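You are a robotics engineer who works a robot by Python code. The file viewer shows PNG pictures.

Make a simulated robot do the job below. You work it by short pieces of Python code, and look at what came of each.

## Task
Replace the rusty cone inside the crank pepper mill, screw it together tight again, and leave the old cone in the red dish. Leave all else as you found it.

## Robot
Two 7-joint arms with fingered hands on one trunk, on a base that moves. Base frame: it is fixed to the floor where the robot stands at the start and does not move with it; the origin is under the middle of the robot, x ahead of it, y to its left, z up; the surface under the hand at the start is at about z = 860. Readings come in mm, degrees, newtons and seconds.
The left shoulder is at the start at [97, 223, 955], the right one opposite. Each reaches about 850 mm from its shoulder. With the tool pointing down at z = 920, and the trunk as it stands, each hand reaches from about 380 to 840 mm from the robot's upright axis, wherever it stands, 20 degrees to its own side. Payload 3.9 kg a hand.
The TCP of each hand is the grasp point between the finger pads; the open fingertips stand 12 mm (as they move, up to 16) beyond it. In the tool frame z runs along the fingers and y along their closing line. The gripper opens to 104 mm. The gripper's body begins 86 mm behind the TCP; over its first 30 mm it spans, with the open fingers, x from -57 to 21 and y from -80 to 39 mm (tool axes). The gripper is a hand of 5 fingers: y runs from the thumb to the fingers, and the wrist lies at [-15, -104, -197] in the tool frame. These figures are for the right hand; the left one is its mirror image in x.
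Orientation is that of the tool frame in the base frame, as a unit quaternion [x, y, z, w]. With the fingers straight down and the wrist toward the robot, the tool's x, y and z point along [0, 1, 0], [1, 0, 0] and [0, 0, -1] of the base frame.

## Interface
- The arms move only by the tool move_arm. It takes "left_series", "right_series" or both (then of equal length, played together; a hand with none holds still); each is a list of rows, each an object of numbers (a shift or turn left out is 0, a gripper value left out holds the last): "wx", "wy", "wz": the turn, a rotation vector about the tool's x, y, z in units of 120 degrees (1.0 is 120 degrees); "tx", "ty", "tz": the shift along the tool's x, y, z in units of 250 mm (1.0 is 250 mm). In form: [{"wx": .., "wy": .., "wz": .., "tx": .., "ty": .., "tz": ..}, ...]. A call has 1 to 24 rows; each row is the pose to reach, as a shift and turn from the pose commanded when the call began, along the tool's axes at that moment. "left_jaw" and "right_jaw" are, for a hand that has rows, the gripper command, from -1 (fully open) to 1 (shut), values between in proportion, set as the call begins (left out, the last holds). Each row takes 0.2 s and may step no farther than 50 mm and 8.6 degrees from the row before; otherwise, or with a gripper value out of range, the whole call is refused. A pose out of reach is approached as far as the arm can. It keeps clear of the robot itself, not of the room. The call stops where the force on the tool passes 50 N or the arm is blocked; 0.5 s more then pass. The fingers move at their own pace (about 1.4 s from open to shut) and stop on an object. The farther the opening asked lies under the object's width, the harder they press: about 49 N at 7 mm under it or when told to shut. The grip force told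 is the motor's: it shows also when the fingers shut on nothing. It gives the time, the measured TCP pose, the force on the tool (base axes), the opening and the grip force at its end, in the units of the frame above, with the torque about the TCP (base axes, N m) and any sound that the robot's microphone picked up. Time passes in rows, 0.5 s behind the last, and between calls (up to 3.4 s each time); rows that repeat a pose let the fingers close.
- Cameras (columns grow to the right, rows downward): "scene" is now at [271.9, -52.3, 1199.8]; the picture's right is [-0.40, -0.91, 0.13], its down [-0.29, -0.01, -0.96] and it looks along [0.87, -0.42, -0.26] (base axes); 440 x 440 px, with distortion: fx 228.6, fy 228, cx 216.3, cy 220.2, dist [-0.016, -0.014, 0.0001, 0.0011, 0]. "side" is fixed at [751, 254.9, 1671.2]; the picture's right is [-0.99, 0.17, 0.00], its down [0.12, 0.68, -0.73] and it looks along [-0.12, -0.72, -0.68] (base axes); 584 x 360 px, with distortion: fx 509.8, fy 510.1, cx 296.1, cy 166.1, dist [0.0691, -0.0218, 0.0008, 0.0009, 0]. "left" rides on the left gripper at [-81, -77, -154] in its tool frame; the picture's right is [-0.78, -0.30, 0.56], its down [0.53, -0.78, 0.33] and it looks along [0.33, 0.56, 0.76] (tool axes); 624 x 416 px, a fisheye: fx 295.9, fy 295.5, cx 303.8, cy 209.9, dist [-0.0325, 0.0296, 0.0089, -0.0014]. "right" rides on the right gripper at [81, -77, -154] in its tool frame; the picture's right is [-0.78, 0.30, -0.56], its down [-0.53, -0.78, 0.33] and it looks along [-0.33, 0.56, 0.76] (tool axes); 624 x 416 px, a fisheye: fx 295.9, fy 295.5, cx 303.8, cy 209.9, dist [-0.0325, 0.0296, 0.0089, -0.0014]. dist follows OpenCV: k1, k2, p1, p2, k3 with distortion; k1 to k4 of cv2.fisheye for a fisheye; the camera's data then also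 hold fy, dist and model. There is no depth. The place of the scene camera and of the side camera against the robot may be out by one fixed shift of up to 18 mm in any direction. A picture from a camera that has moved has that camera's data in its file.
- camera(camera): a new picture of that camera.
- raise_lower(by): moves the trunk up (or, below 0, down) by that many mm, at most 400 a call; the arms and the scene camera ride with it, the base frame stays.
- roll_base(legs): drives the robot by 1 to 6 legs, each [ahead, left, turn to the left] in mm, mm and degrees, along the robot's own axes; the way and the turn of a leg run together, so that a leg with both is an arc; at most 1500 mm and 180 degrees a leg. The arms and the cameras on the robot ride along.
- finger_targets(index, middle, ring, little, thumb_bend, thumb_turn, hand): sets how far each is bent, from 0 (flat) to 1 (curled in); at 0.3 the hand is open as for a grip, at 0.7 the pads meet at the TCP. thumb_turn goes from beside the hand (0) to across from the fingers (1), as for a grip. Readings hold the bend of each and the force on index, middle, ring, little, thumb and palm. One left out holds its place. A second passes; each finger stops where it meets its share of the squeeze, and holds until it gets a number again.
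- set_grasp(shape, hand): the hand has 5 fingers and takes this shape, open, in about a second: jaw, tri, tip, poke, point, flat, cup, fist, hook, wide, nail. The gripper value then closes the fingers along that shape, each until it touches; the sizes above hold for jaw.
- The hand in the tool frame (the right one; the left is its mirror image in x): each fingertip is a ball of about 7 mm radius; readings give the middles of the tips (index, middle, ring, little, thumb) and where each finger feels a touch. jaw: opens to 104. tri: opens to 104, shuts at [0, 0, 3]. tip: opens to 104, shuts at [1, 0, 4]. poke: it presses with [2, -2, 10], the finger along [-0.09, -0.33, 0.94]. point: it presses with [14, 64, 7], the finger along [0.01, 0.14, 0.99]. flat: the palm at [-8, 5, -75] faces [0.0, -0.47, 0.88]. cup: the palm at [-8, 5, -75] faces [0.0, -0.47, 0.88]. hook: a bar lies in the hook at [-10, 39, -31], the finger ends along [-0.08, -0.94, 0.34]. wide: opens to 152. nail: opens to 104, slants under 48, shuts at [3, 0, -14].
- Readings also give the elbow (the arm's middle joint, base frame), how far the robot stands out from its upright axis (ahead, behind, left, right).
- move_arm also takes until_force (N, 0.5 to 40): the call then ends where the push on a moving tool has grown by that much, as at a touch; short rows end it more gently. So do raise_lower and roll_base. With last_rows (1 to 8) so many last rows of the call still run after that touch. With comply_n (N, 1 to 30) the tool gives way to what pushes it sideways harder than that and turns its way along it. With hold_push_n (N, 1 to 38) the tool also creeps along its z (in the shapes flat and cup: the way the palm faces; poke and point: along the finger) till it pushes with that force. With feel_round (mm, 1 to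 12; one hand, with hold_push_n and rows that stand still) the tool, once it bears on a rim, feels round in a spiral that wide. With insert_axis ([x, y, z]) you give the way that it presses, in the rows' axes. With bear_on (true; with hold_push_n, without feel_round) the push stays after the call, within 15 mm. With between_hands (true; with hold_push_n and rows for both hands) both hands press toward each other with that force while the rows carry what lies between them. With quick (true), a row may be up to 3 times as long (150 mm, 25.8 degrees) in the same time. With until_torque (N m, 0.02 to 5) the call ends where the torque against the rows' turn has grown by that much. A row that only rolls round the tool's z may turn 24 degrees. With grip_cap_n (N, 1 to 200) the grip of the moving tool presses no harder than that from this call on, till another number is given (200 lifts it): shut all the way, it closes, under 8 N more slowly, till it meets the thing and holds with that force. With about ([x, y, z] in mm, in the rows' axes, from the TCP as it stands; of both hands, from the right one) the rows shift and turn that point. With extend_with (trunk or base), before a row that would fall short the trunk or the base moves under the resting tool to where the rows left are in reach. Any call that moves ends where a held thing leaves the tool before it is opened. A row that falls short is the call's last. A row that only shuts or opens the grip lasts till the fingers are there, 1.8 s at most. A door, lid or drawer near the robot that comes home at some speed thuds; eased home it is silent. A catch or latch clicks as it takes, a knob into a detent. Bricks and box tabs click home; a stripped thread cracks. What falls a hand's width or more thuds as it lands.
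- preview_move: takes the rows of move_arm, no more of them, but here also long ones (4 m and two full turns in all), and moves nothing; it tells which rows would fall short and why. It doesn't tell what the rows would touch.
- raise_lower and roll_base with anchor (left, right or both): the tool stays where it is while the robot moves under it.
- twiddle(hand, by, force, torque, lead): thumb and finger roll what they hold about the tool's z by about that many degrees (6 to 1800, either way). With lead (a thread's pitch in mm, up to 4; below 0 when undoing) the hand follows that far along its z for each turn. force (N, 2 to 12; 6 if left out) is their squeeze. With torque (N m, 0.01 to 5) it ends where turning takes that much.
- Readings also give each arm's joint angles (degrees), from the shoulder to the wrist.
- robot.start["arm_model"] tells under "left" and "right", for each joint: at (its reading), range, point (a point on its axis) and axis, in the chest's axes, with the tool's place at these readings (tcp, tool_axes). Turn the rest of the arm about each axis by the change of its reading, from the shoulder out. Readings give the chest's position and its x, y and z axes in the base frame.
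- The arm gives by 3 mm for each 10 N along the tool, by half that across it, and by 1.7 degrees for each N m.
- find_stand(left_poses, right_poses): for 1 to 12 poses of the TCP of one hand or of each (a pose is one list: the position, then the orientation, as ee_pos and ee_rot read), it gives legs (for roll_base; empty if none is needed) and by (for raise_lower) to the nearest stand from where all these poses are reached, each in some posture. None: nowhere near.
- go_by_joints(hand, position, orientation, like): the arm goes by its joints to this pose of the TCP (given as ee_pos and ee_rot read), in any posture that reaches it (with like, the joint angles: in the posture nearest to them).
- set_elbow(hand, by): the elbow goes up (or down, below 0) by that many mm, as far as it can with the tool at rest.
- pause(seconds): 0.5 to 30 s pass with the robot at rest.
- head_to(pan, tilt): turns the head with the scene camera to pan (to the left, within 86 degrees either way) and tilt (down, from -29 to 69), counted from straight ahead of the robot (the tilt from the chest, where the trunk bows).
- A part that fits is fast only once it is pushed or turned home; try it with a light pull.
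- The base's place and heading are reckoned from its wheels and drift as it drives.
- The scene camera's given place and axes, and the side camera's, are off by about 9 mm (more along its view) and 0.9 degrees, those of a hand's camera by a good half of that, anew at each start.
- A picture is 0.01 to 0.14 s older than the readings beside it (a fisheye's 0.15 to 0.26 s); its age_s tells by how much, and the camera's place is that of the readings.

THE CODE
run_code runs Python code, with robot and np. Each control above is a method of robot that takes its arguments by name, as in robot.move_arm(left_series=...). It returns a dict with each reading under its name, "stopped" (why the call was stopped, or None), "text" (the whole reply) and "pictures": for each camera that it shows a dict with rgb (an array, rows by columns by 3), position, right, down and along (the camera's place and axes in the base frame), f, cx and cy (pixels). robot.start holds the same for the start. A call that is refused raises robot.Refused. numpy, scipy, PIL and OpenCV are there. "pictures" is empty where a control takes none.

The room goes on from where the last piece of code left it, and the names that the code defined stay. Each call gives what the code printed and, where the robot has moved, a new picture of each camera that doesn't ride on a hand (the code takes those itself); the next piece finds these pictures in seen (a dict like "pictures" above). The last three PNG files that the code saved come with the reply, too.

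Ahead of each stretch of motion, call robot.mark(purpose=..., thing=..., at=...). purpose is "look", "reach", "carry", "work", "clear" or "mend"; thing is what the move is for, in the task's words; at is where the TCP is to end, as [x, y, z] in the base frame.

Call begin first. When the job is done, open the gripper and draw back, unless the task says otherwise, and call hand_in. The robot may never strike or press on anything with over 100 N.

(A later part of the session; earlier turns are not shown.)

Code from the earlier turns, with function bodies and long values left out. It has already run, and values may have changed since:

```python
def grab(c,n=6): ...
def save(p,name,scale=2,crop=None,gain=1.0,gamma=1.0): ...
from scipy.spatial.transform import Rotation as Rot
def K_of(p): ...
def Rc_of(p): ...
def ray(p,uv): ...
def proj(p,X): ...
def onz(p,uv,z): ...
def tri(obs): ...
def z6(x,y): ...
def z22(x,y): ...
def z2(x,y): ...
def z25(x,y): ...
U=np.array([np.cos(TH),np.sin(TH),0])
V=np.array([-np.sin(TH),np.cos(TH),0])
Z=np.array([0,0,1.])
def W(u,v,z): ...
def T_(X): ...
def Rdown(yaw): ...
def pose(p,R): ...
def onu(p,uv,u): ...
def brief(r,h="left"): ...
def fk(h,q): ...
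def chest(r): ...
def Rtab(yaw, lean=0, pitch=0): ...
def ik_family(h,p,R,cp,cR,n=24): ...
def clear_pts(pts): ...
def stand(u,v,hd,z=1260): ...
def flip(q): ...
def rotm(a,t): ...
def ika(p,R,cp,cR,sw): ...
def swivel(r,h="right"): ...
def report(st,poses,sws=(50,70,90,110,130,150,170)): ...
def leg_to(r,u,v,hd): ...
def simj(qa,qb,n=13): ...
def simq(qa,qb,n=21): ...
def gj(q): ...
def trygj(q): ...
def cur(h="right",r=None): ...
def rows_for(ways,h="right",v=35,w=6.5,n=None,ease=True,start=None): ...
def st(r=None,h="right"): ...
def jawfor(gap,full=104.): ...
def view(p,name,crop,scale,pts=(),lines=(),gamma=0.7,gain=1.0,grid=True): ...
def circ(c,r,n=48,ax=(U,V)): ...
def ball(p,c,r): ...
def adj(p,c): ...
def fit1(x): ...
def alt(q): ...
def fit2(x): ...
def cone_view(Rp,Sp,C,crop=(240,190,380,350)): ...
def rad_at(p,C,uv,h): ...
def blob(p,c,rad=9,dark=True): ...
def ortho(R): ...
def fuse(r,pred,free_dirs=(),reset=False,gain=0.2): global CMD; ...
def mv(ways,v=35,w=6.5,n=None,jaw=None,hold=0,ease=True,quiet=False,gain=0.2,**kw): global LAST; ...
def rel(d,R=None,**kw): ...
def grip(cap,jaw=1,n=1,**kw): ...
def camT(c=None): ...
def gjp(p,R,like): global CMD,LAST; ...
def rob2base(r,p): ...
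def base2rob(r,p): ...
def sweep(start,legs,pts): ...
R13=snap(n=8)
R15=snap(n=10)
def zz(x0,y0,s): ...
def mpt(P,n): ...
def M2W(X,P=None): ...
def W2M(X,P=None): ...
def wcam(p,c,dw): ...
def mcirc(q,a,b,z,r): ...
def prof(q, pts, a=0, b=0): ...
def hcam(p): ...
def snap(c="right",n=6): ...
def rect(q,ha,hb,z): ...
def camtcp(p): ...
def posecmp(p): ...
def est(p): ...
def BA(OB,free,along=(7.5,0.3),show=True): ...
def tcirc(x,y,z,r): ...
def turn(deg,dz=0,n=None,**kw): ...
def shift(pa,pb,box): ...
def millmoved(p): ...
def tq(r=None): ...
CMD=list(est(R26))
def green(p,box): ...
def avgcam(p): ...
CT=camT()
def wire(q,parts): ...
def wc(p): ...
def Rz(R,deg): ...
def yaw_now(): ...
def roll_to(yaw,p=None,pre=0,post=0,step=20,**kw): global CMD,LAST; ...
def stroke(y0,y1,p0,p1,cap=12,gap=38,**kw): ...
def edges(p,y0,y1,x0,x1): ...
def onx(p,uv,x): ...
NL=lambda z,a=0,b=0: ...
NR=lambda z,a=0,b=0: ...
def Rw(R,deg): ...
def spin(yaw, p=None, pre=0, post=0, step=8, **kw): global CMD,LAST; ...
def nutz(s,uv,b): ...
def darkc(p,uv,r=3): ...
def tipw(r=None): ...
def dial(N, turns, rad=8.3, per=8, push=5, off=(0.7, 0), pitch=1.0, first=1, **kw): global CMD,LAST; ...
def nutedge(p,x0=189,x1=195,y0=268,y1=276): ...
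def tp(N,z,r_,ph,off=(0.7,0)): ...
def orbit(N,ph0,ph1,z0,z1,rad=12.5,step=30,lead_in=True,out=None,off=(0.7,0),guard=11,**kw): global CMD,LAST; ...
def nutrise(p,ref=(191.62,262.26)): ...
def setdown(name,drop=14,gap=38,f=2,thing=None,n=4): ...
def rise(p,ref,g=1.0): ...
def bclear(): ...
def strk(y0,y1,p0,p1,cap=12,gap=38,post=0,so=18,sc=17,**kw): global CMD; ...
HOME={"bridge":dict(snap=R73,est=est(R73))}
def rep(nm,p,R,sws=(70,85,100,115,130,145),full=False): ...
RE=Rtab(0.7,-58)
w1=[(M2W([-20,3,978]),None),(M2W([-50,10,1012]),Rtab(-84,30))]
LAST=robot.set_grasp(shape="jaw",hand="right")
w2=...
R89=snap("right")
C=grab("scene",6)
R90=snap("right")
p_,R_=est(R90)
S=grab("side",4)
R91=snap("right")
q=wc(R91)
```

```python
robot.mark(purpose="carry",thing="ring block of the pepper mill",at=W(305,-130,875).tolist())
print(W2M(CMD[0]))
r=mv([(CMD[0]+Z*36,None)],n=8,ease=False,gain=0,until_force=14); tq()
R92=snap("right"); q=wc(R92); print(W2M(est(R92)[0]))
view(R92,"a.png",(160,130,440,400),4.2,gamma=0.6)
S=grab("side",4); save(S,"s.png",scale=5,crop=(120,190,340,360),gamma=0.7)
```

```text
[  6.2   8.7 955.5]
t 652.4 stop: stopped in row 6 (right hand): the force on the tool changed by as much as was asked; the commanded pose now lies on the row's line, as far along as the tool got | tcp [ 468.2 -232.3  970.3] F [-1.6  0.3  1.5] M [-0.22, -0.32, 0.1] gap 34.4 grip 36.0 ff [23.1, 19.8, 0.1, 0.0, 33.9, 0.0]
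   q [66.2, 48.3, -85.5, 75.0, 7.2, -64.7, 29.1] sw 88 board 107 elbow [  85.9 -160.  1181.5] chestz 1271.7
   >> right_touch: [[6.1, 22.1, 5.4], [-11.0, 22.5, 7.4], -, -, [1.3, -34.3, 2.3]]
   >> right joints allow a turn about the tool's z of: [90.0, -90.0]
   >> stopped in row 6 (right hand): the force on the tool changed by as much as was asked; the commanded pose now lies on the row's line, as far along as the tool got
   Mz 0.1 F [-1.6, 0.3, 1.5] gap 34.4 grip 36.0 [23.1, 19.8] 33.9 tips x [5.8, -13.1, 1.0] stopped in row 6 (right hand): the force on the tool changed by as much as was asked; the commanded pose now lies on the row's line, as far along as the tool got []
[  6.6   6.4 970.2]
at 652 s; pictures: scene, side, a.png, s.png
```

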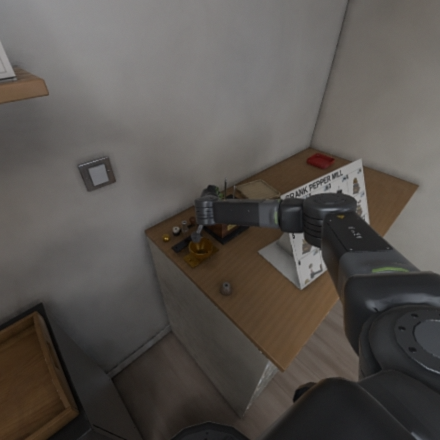

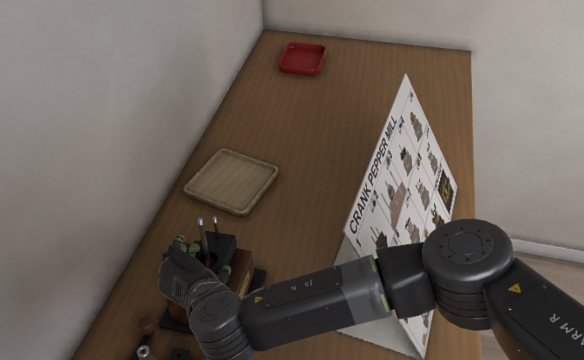

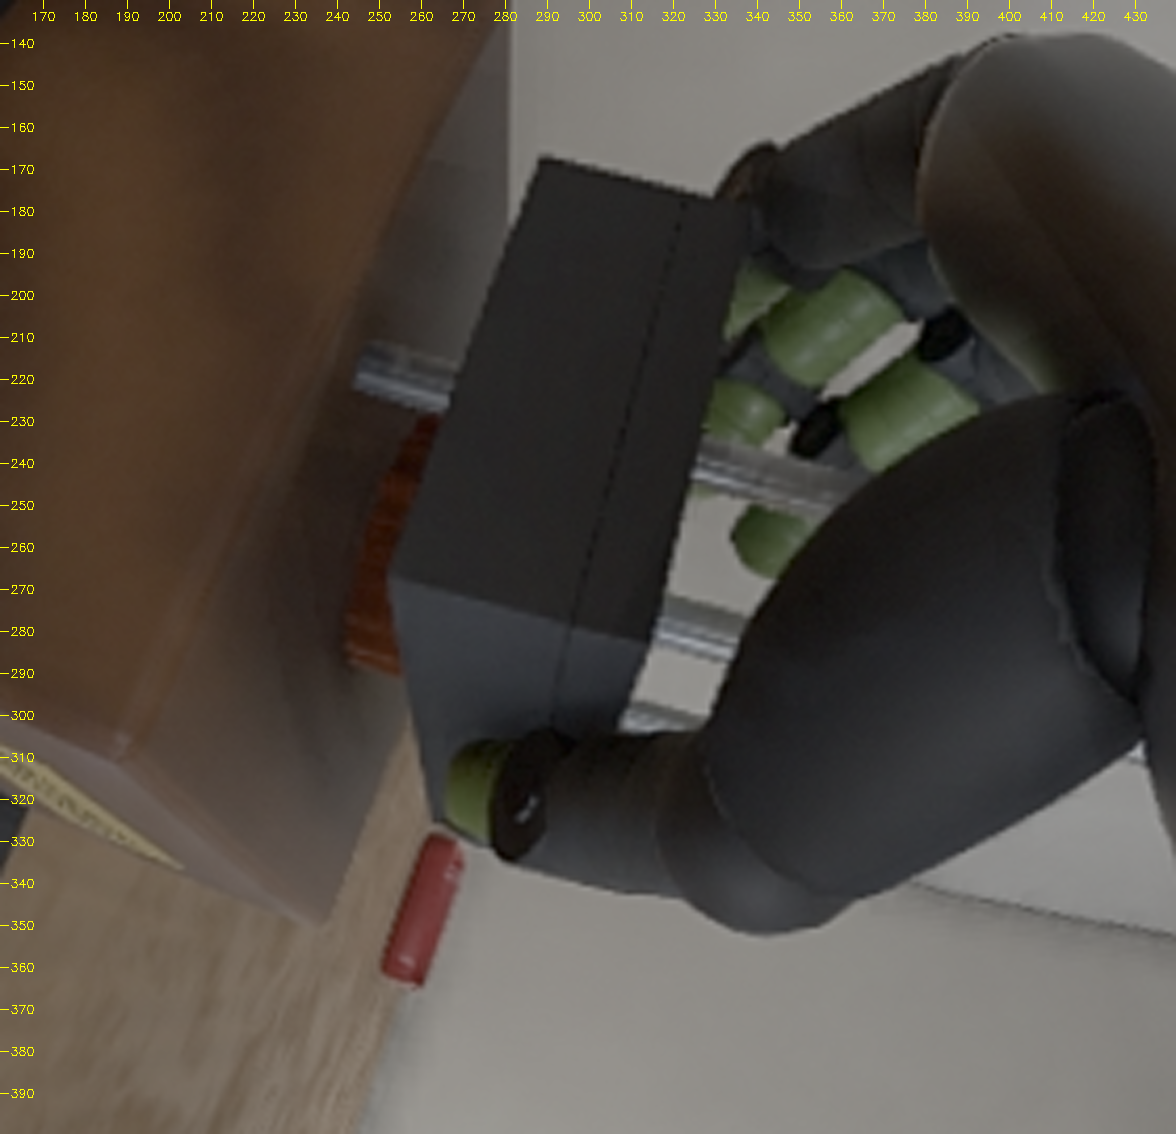

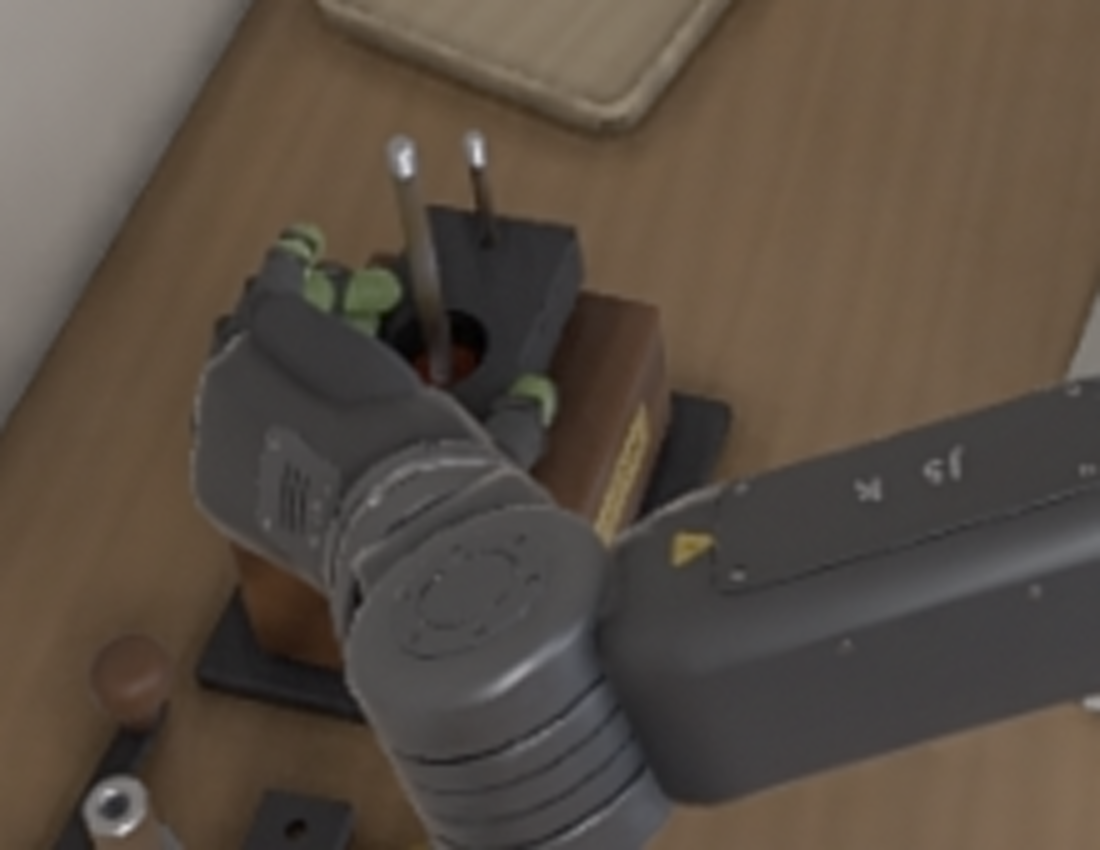

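```python
def ft(r=None):
    r=r or LAST; A=np.c_[U,V,Z]; return np.round(np.array(r["right_ft_force"])@A,1).tolist(),np.round(np.array(r["right_wrist_torque"])@A,2).tolist()
def tipsW():
    p_,R_=cur(); return np.array([W2M(p_+R_@np.array(t)) for t in LAST["right_fingertips"]])
print(R15["tips"],R13["tips"],LAST["right_bend"])
robot.mark(purpose="mend",thing="ring block of the pepper mill",at=cur()[0].tolist())
LAST=robot.finger_targets(middle=0.4,ring=0.4,little=0.35,hand="right"); st(); print(ft(),LAST["right_fingertips"],LAST["right_bend"]); print(tipsW())
R93=snap("right")
view(R93,"a.png",(160,130,440,400),4.2,gamma=0.6)
```

```text
[[ -0.2  32.    4. ]
 [ -8.1  -5.  -47. ]
 [-24.9  -7.1 -56. ]
 [-37.5  -7.5 -62.8]
 [  0.3 -34.3   3.4]] [[  0.   20.2   4.3]
 [ -7.6  -2.  -59.1]
 [-26.3  -3.5 -64.3]
 [-36.9  -5.4 -69.2]
 [ -0.1 -27.1   2.4]] [0.55, 0.56, 0.64, 0.47, 0.55, 0.99]
t 653.7 stop: None | tcp [ 467.1 -232.3  968.5] F [-3.4 -1.5  2. ] M [-0.2, -0.41, -0.32] gap 49.0 grip 28.6 ff [26.4, 0.0, 0.1, 0.1, 30.9, 0.0]
   q [66.0, 48.1, -85.5, 74.7, 7.1, -64.7, 29.4] sw 88 board 106 elbow [  81.8 -160.3 1178.4] chestz 1271.0
   >> right_touch: [[9.3, 23.0, 5.0], -, -, -, [0.6, -33.1, 3.4]]
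([-3.4, -1.5, 2.0], [-0.02, -0.46, -0.32]) [[11.0, 25.9, 5.3], [-14.2, 46.2, 5.0], [-27.6, 46.1, 0.4], [-42.6, 51.1, -15.7], [1.2, -37.3, 2.6]] [0.54, 0.39, 0.41, 0.36, 0.55, 0.99]
[[  31.5    6.8  956.8]
 [  51.3   -6.4  978.7]
 [  51.    -9.5  992.5]
 [  55.7   -3.8 1013.8]
 [ -31.9    4.6  965.5]]
at 654 s; pictures: scene, side, a.png
```

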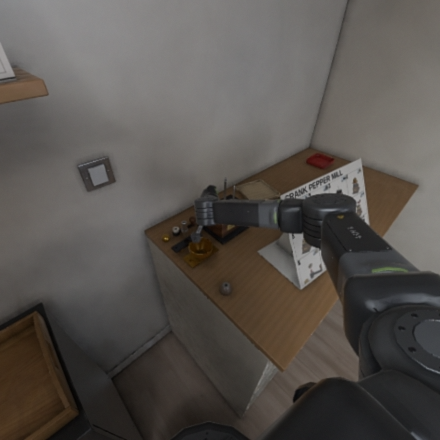

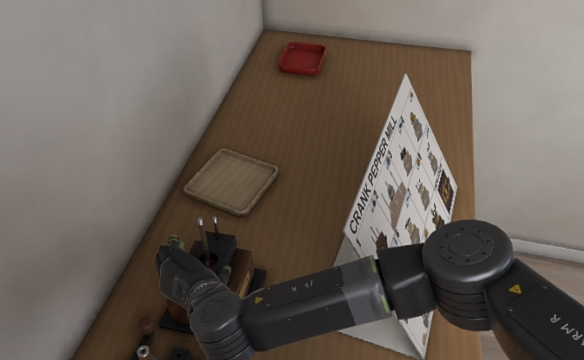

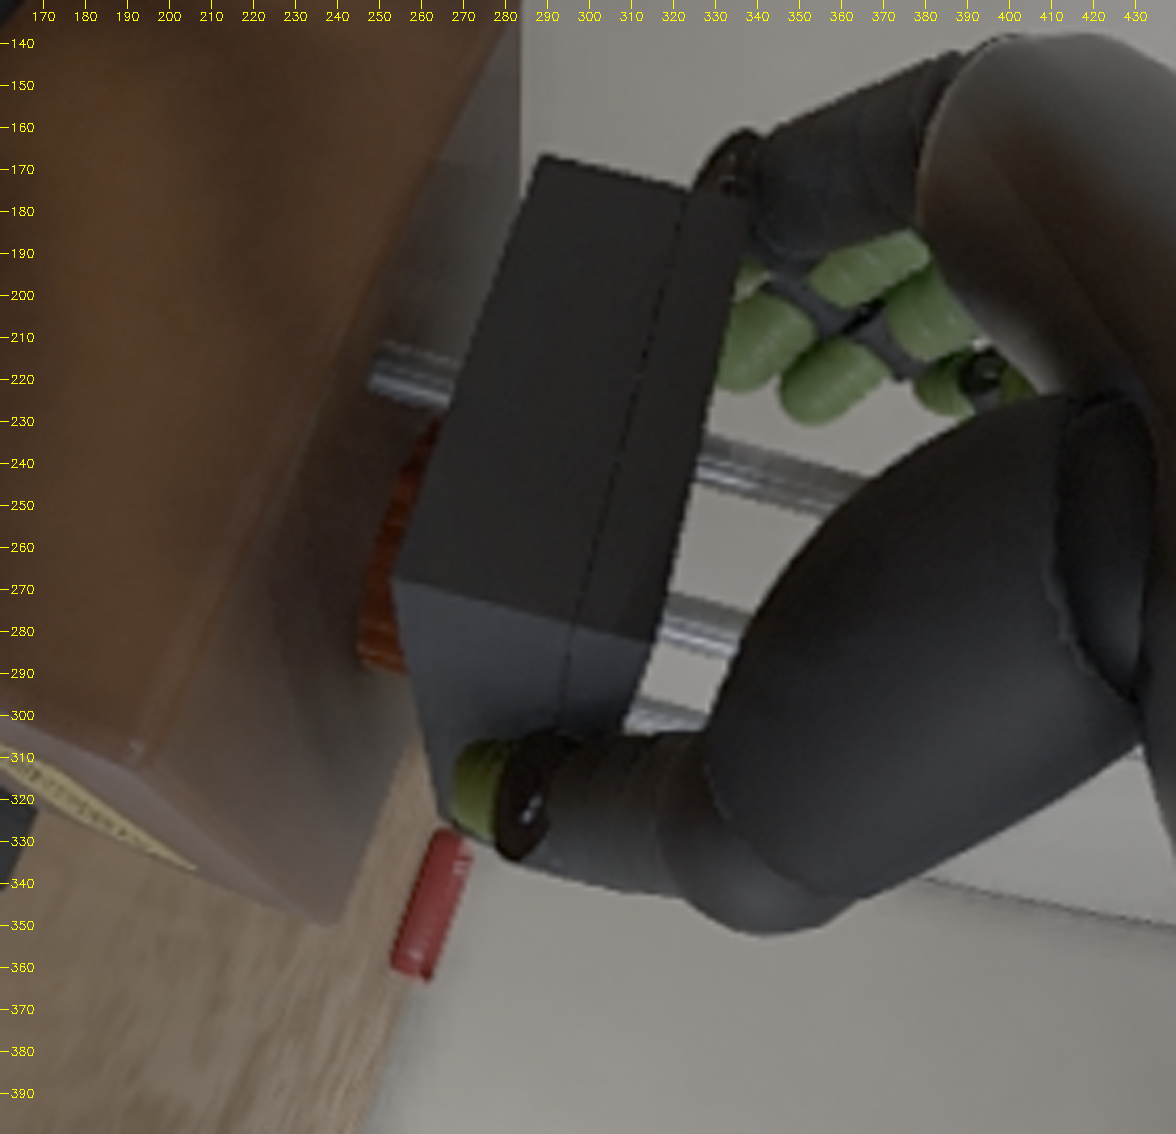

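```python
from scipy.optimize import least_squares
def pnp(P,uv,R0,t0,cam=None,wR=0.0,wt=0.0):
    cam=cam or CT; P=np.array(P,float); uv=np.array(uv,float)
    def f(x):
        R=Rot.from_rotvec(x[:3],degrees=True).as_matrix()@R0
        return np.r_[(proj(cam,P@R.T+t0+x[3:])-uv).ravel(),wR*x[:3],wt*x[3:]]
    s=least_squares(f,np.zeros(6)); x=s.x
    return Rot.from_rotvec(x[:3],degrees=True).as_matrix()@R0,t0+x[3:],np.abs(s.fun[:2*len(P)]).max()
MA=np.c_[M2W([1,0,0])-M2W([0,0,0]),M2W([0,1,0])-M2W([0,0,0]),Z]
def eul(Rw_): return Rot.from_matrix(MA.T@Rw_).as_rotvec(degrees=True)
BC=[(27.7,59.5,0),(27.7,59.5,25.2),(-27.7,59.5,0),(-27.7,59.5,25.2),(-27.7,-59.5,0)]
def blockfit(s,uv,z0):
    p_,R_=est(s); R0=R_.T@MA; t0=R_.T@(M2W([0,0,z0])-p_); idx=[i for i,u in enumerate(uv) if u is not None]
    R,t,e=pnp([BC[i] for i in idx],[uv[i] for i in idx],R0,t0,wR=0.15,wt=0.1)
    print("err %.1f"%e,"origin",W2M(p_+R_@t),"rot(a,b,z)",eul(R_@R)); print("  tips in block",np.round((s["tips"][[0,1,4]]-t)@R,1).tolist(),"tcp",(-t)@R); return R,t
_=blockfit(R91,[(299,172),(347,186),(256.5,269),(316.5,288),None],941)
_=blockfit(R92,[(288,166.5),(338,178.5),(252.5,266.5),(314.5,282.5),(264,325)],953)
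_=blockfit(R93,[(289,166),(338.5,178),(253.5,267),(315.5,282.5),(266,326)],952)
view(R93,"a.png",(240,150,360,340),6,gamma=0.45,gain=1.2)
```

```text
err 0.3 origin [  0.7  -0.6 940.8] rot(a,b,z) [ 0.3  0.1 -0.3]
  tips in block [[30.3, 7.2, 8.2], [31.2, 0.3, 21.4], [-32.9, 6.0, 12.1]] tcp [ 6.   9.2 13.2]
err 0.3 origin [  0.9  -0.4 952.2] rot(a,b,z) [ 1.4  3.  -0.1]
  tips in block [[31.7, 6.2, 12.6], [30.1, -2.9, 29.1], [-32.6, 5.3, 13.3]] tcp [ 4.7  7.2 18.1]
err 0.4 origin [ -0.9   0.3 951.5] rot(a,b,z) [ 0.9  3.  -0.4]
  tips in block [[31.6, 7.6, 6.8], [50.3, -5.1, 29.9], [-32.2, 5.1, 12.3]] tcp [ 4.9  6.6 17.2]
at 654 s; pictures: a.png
```

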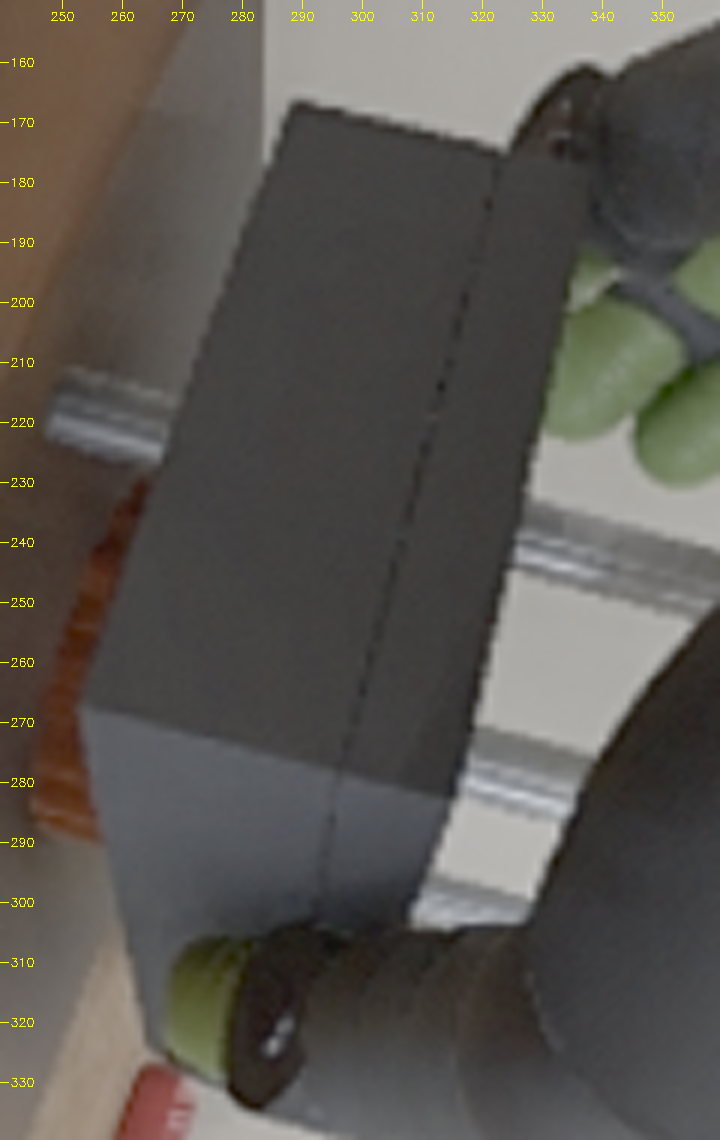

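```python
CMD=[cur()[0]*0.5+est(R93)[0]*0.5,RE]
piv=CMD[0]+RE@np.array([3.,-6,3.5]); RE2=Rtab(0.7,-44); dR=RE2@RE.T
r=mv([(piv+dR@(CMD[0]-piv),RE2)],n=4,ease=False,gain=0); print(ft(),LAST["right_fingertips"])
r=grip(36,n=1); print(ft(),LAST["right_fingertips"]); print(tipsW())
R94=snap("right")
view(R94,"a.png",(220,140,400,350),5.5,gamma=0.45,gain=1.2)
```

```text
t 654.9 stop: None | tcp [ 466.3 -232.7  968.5] F [-3.5 -0.5  0.8] M [-0.2, -0.17, -0.47] gap 49.1 grip 28.3 ff [26.7, 0.1, 0.1, 0.0, 30.5, 0.1]
   q [66.9, 51.4, -80.7, 74.5, 21.3, -58.2, 25.2] sw 91 board 90 elbow [  73.6 -170.4 1187.5] chestz 1271.8
   >> right_touch: [[11.3, 23.3, 5.1], -, -, -, [1.1, -32.7, 3.5]]
   >> right joints allow a turn about the tool's z of: [100.0, -80.0]
([-3.5, -0.5, 0.8], [-0.12, -0.24, -0.47]) [[10.2, 27.0, 4.9], [-14.2, 46.2, 5.0], [-27.6, 46.1, 0.4], [-42.6, 51.1, -15.7], [1.2, -37.3, 2.6]]
t 655.6 stop: None | tcp [ 469.5 -231.5  967.2] F [-0.8 -0.2 -2.3] M [0.02, -0.03, -0.03] gap 57.1 grip 0.0 ff [2.9, 0.1, 0.0, 0.1, 3.4, 0.0]
   q [67.0, 51.6, -80.8, 74.5, 22.2, -57.5, 24.1] sw 91 board 88 elbow [  73.8 -174.8 1190.9] chestz 1271.3
   >> right_touch: [[6.0, 21.7, 5.0], -, -, -, [1.1, -34.7, 3.2]]
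   >> right joints allow a turn about the tool's z of: [100.0, -80.0]
   tips [7.3, 26.9, 5.3] [0.5, -40.1, 4.1]
([-0.8, -0.2, -2.3], [0.03, -0.02, -0.03]) [[7.3, 26.9, 5.3], [-10.2, 39.2, 4.1], [-27.2, 36.4, -0.6], [-42.0, 36.3, -10.7], [0.5, -40.1, 4.1]]
[[  34.7    8.1  958.4]
 [  47.    -3.6  971.5]
 [  44.1  -12.5  986.7]
 [  44.   -16.  1004.3]
 [ -32.3    4.1  963.8]]
at 656 s; pictures: scene, side, a.png
```

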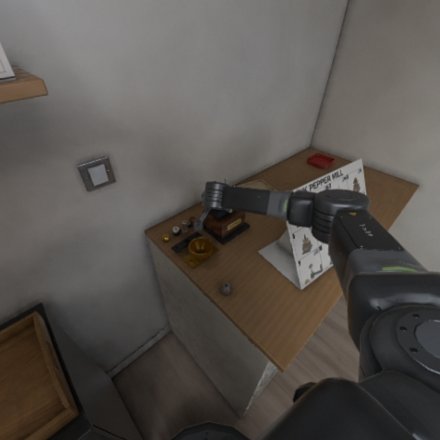

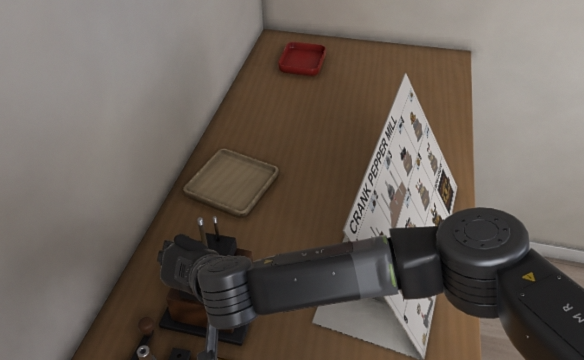

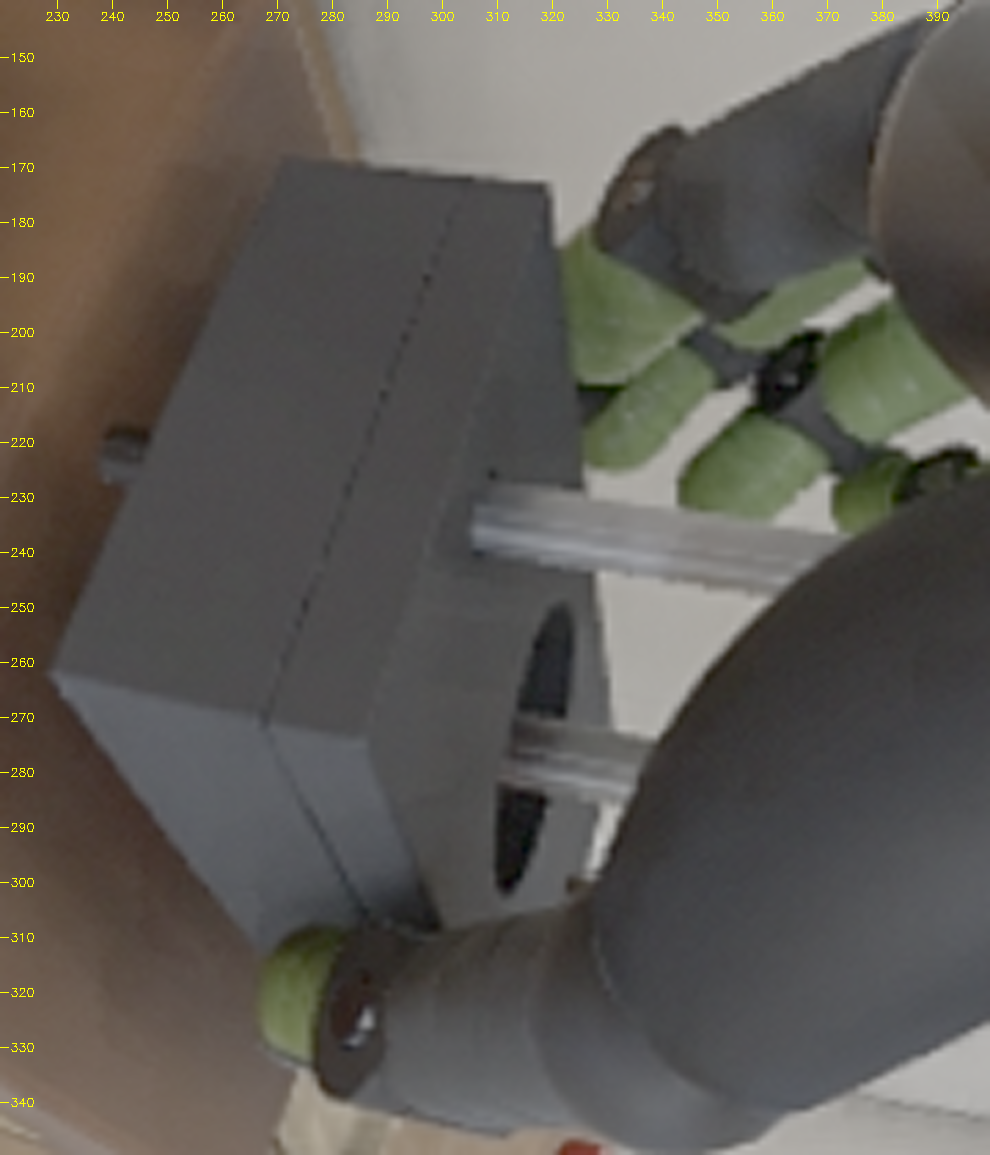

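```python
import inspect
print(BC)
r=robot.camera(camera="right"); print(r['text'])
s=snap("right"); view(s,"a.png",(120,60,420,340),3)
p=grab("side",6); view(p,"b.png",(140,170,280,320),6)
p=grab("scene",6); view(p,"c.png",(100,80,340,320),4)
```

```text
[(27.7, 59.5, 0), (27.7, 59.5, 25.2), (-27.7, 59.5, 0), (-27.7, 59.5, 25.2), (-27.7, -59.5, 0)]
taken
at 656 s; pictures: a.png, b.png, c.png
```

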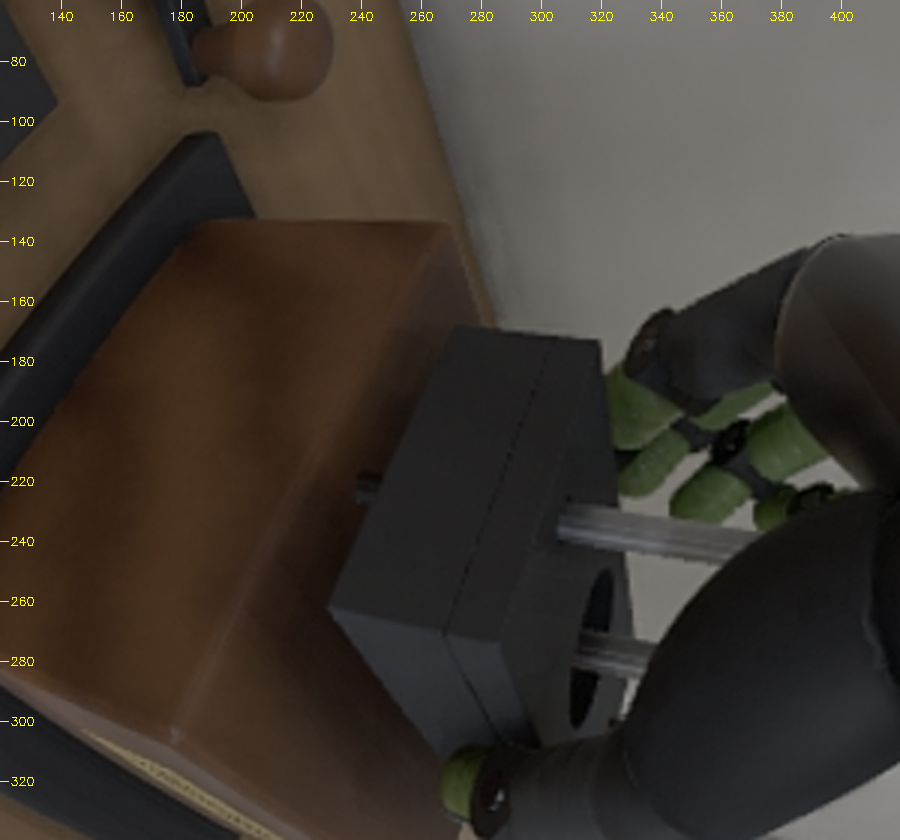

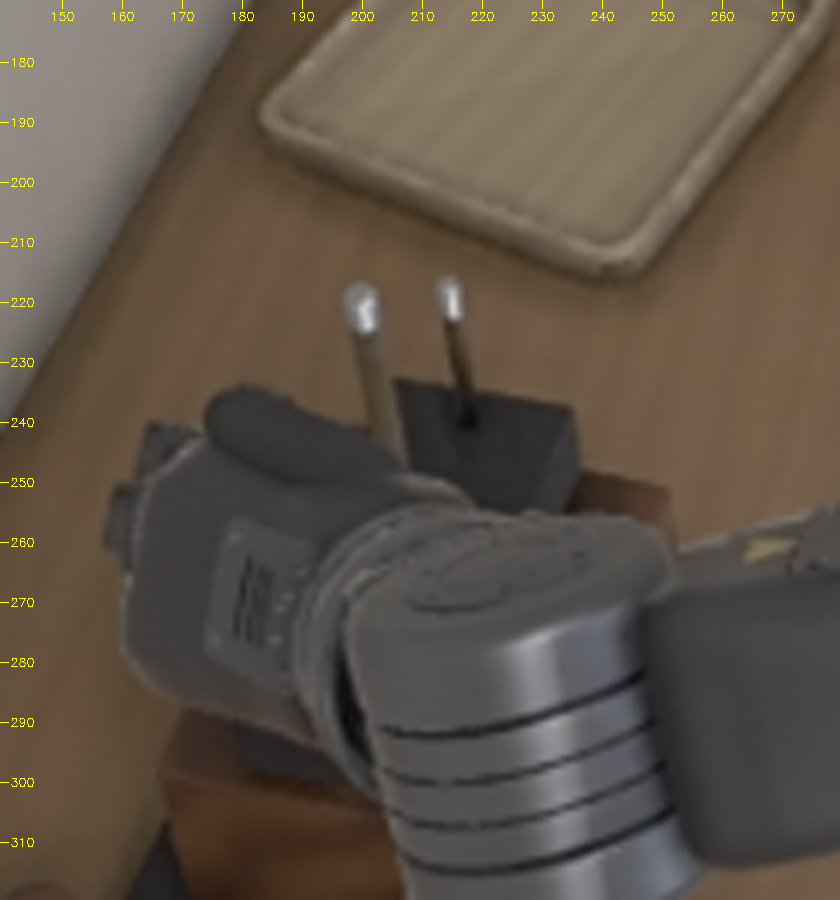

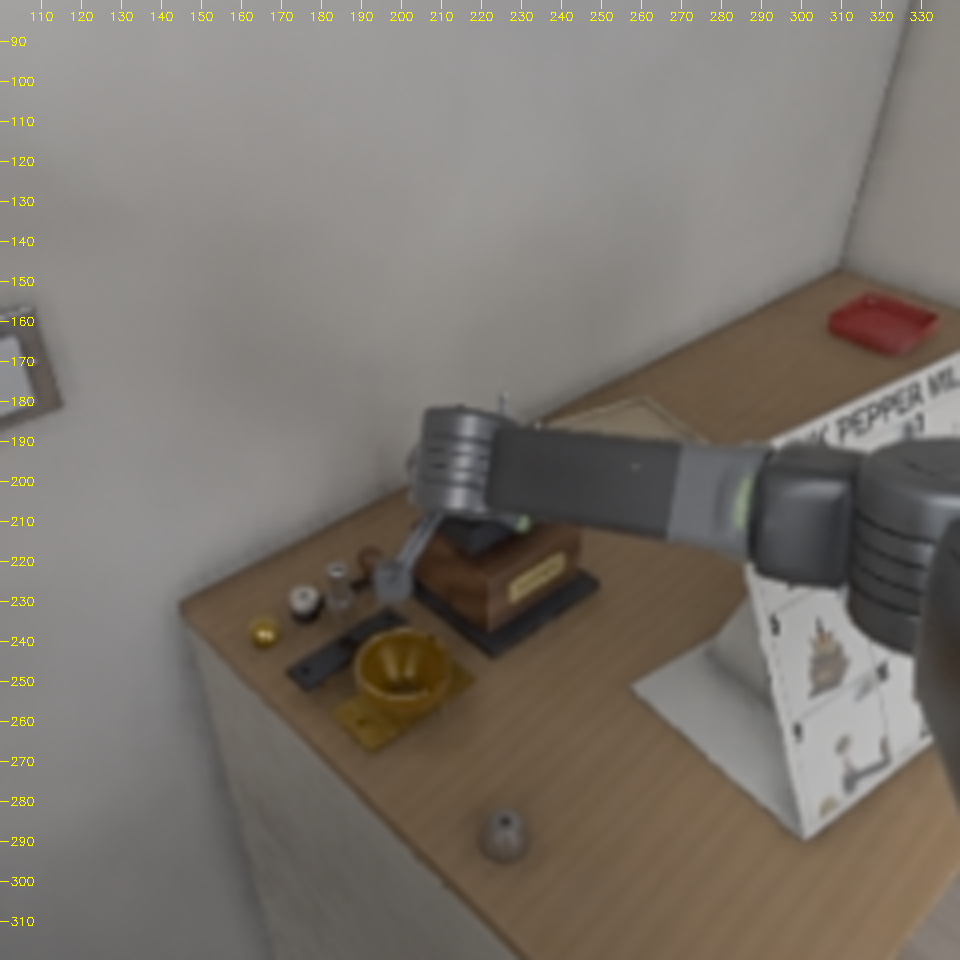

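```python
robot.mark(purpose="work",thing="ring block of the pepper mill",at=CMD[0].tolist())
LAST=robot.pause(seconds=0.5); st(); print(ft()); print(LAST["right_fingertips"],LAST["right_touch"],LAST["right_bend"],LAST["right_mean force"])
s95=snap("right"); view(s95,"a.png",(200,140,400,340),5)
```

```text
t 656.1 stop: None | tcp [ 469.  -230.6  968.5] F [ 1.7 -0.1 -0.1] M [0.0, 0.01, -0.02] gap 57.0 grip 0.1 ff [2.2, 0.0, 0.0, 0.0, 0.3, 0.0]
   q [67.2, 51.6, -80.7, 74.6, 22.3, -57.4, 24.0] sw 91 board 89 elbow [  73.8 -174.8 1190.9] chestz 1271.3
   >> right_touch: [[6.9, 20.3, 5.3], -, -, -, [-0.3, -36.9, 2.7]]
([1.7, -0.1, -0.1], [-0.0, 0.01, -0.02])
[[6.6, 26.4, 5.5], [-10.8, 30.7, 4.2], [-26.6, 27.7, 0.1], [-43.5, 38.0, -13.3], [0.1, -42.9, 2.5]] [[6.9, 20.3, 5.3], None, None, None, [-0.3, -36.9, 2.7]] [0.55, 0.51, 0.54, 0.49, 0.43, 0.99] [1.1, -0.89, -1.26]
at 656 s; pictures: scene, side, a.png
```

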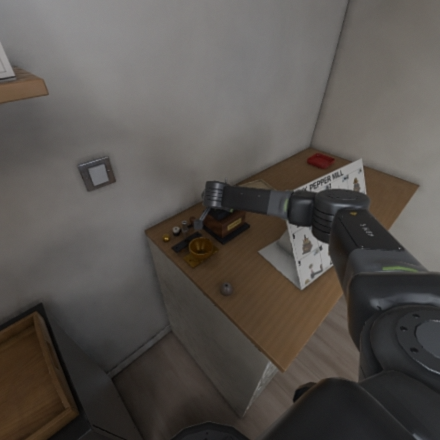

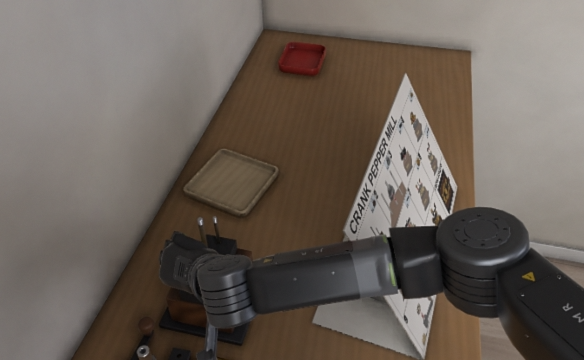

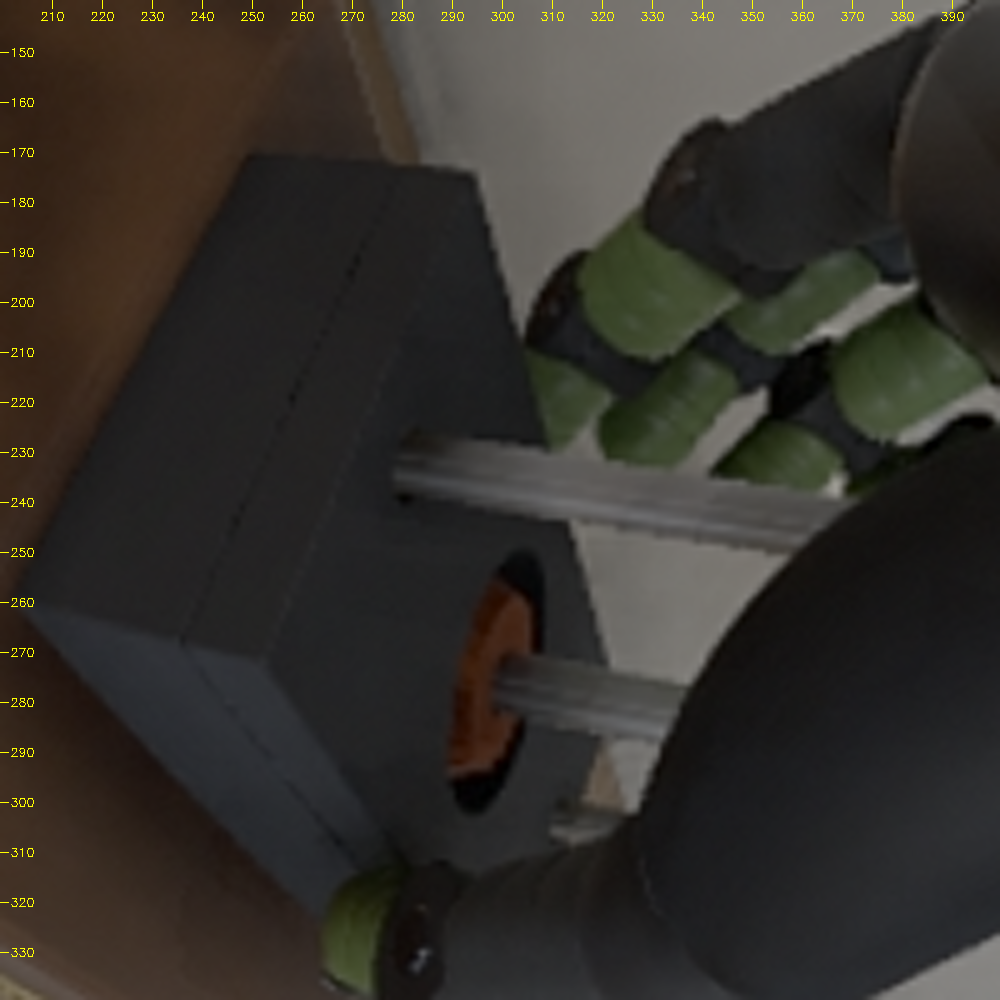

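```python
p,R=cur("right"); print(R.T@U,R.T@V,R.T@Z); print(np.c_[U,V,Z].T@R)
for t in LAST["right_fingertips"]: print(W2M(p+R@np.array(t)))
for t in LAST["right_touch"]:
    if t is not None: print('touch',W2M(p+R@np.array(t)))
print(W2M(p),W2M(CMD[0]))
s=snap("right",8); 
Rb,tb=blockfit(s,[(249,170.5),(294.5,174.5),(203,260),(252.5,271.5),None],941)
view(s,"a.png",(200,140,400,340),5,pts=[proj(s,p+R@np.array(t)) for t in LAST["right_fingertips"]])
```

```text
[-0.  1.  0.] [ 0.7  0.  -0.7] [-0.7  0.  -0.7]
[[-0.   1.   0. ]
 [ 0.7  0.  -0.7]
 [-0.7  0.  -0.7]]
[ 33.7   8.4 960. ]
[ 38.   -3.2 973.1]
[ 35.  -11.6 987. ]
[  45.2  -14.4 1008.4]
[-35.6   5.8 966.5]
touch [ 27.6   8.8 959.9]
touch [-29.6   5.4 966.7]
[  7.3   7.5 968.5] [  5.1   5.1 968.7]
err 0.7 origin [ -1.7   0.9 941.1] rot(a,b,z) [ 0.2  0.7 -0.8]
  tips in block [[34.8, 8.5, 19.2], [39.1, -3.0, 32.3], [-34.5, 4.8, 24.8]] tcp [ 8.3  7.2 27.3]
at 656 s; pictures: a.png
```

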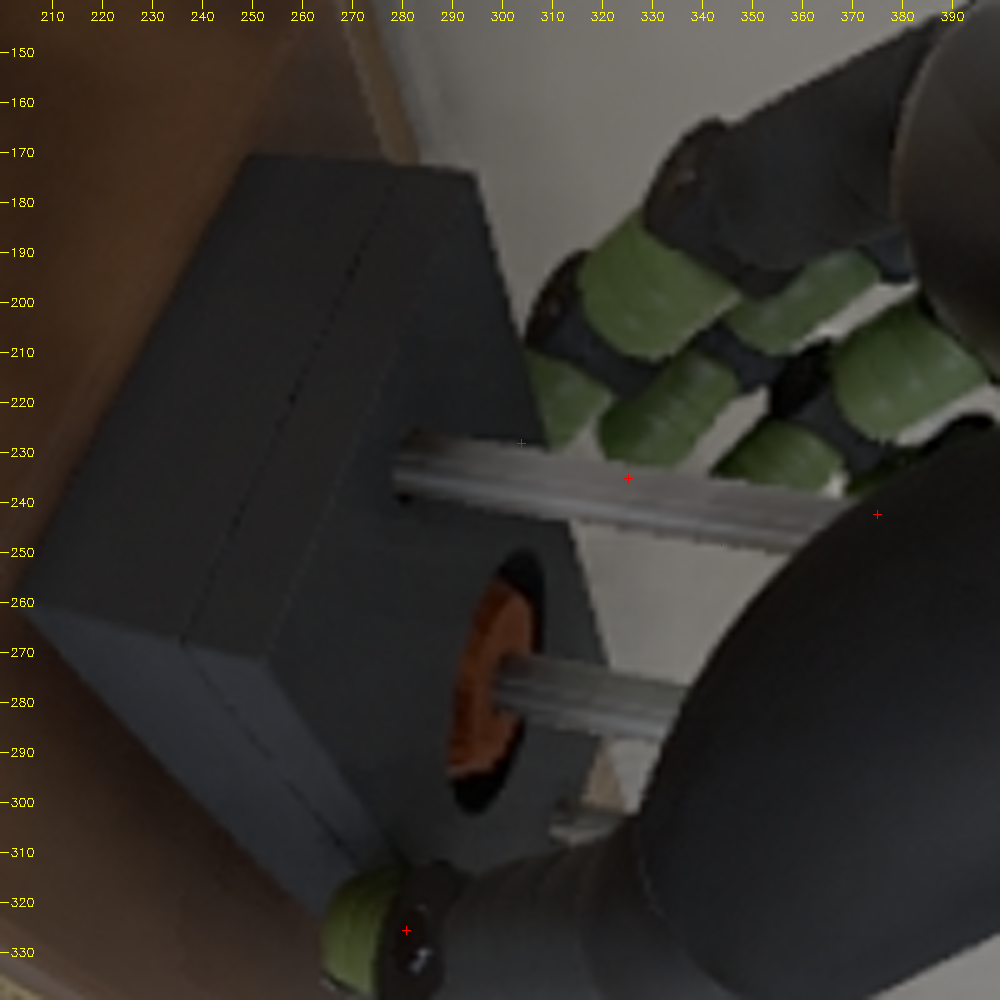

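```python
pm,Rm=cur("right"); pe,Re=est(s); print(W2M(pe))
CMD=[(pm+pe)/2,CMD[1]]
R50=Rtab(0.7,-50); tgt=M2W([6.3,8.5,957.2])
robot.mark(purpose="mend",thing="ring block of the pepper mill",at=tgt.tolist())
r=mv([(CMD[0],None)],n=2,ease=False,jaw=jawfor(82),gain=0,quiet=True)
r=mv([(tgt,R50)],n=4,ease=False,until_force=2.5)
print(ft()); print(tipsW())
s=snap("right",8); view(s,"a.png",(160,100,440,380),4)
```

```text
[  7.    7.9 968.4]
t 658.7 stop: None | tcp [ 467.3 -231.2  956. ] F [-0.7  0.   0.1] M [-0.01, 0.01, -0.03] gap 84.2 grip 0.1 ff [0.1, 0.1, 0.1, 0.1, 0.0, 0.0]
   q [65.3, 49.6, -82.3, 74.0, 14.6, -59.6, 27.2] sw 90 board 97 elbow [  78.9 -163.6 1180. ] chestz 1271.3
   >> right joints allow a turn about the tool's z of: [90.0, -80.0]
([-0.7, 0.0, 0.1], [-0.01, 0.01, -0.03])
[[ 53.5   8.5 948.8]
 [ 54.3  -3.7 962.3]
 [ 54.5 -10.8 977.3]
 [ 53.8  -9.2 999.1]
 [-43.8   3.9 954.3]]
at 659 s; pictures: scene, side, a.png
```

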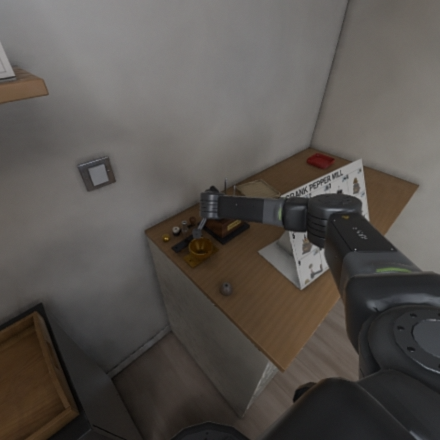

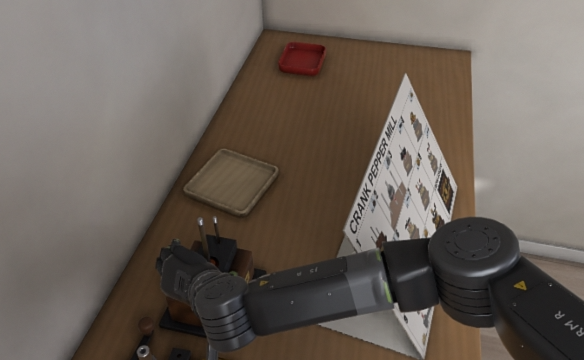

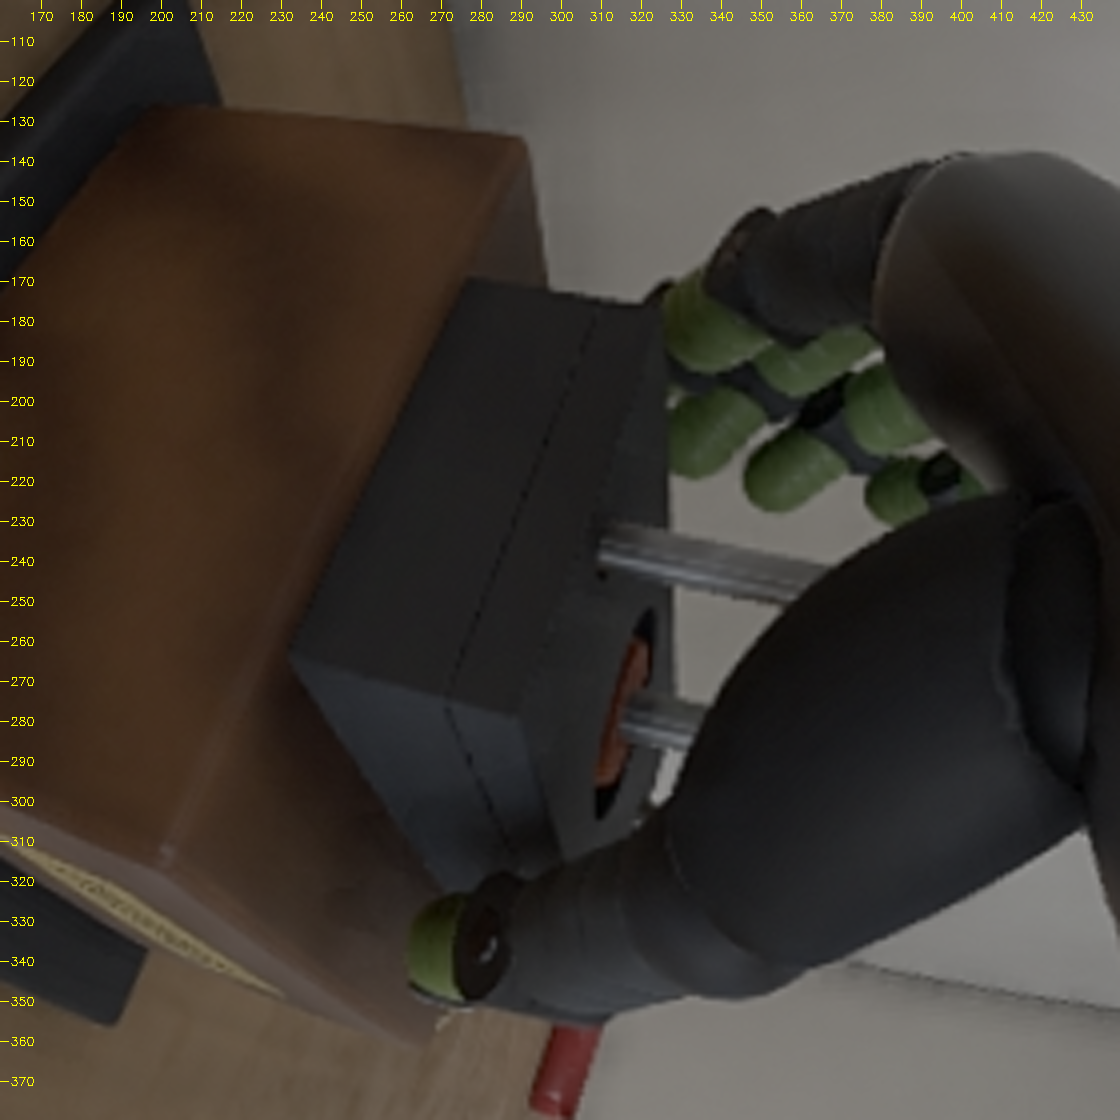

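```python
Rb,tb=blockfit(s,[(276.5,169.5),(326,176.5),(232,264),(290,278.5),None],941)
print(W2M(est(s)[0]),W2M(CMD[0]))
```

```text
err 0.5 origin [ -2.8   1.3 941.2] rot(a,b,z) [-1.6  0.5 -1.3]
  tips in block [[56.2, 8.9, 8.3], [57.2, -3.6, 21.5], [-41.0, 2.0, 12.7]] tcp [ 8.3  6.  15. ]
[  5.8   7.5 956. ] [  6.2   8.2 957. ]
at 659 s; pictures: none, as the robot has not moved
```

```python
robot.mark(purpose="reach",thing="ring block of the pepper mill",at=CMD[0].tolist())
r=grip(36,n=6); print(ft(),LAST["right_touch"],LAST["right_bend"]); print(tipsW())
s96=snap("right",8); view(s96,"a.png",(160,100,440,380),4)
```

```text
t 661.7 stop: None | tcp [ 467.  -231.4  955.7] F [-1.1 -0.2  1. ] M [0.0, 0.01, 0.01] gap 36.8 grip 35.4 ff [20.6, 13.0, 0.1, 0.0, 34.6, 0.0]
   q [65.3, 49.6, -82.3, 74.0, 14.7, -59.5, 27.1] sw 90 board 97 elbow [  78.9 -163.6 1180. ] chestz 1271.3
   >> right_touch: [[5.2, 22.2, 3.5], [-10.6, 21.6, 4.5], -, -, [0.0, -34.3, 3.0]]
   >> right joints allow a turn about the tool's z of: [90.0, -80.0]
   tips [5.0, 26.6, 4.2] [0.4, -37.6, 2.9]
([-1.1, -0.2, 1.0], [-0.0, 0.01, 0.01]) [[5.2, 22.2, 3.5], [-10.6, 21.6, 4.5], None, None, [0.0, -34.3, 3.0]] [0.55, 0.55, 0.63, 0.63, 0.55, 1.0]
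[[ 32.    6.7 949.2]
 [ 31.6  -3.2 960.9]
 [ 22.2 -10.5 976.4]
 [ 24.4 -11.8 996.6]
 [-32.2   4.7 953.4]]
at 662 s; pictures: scene, side, a.png
```

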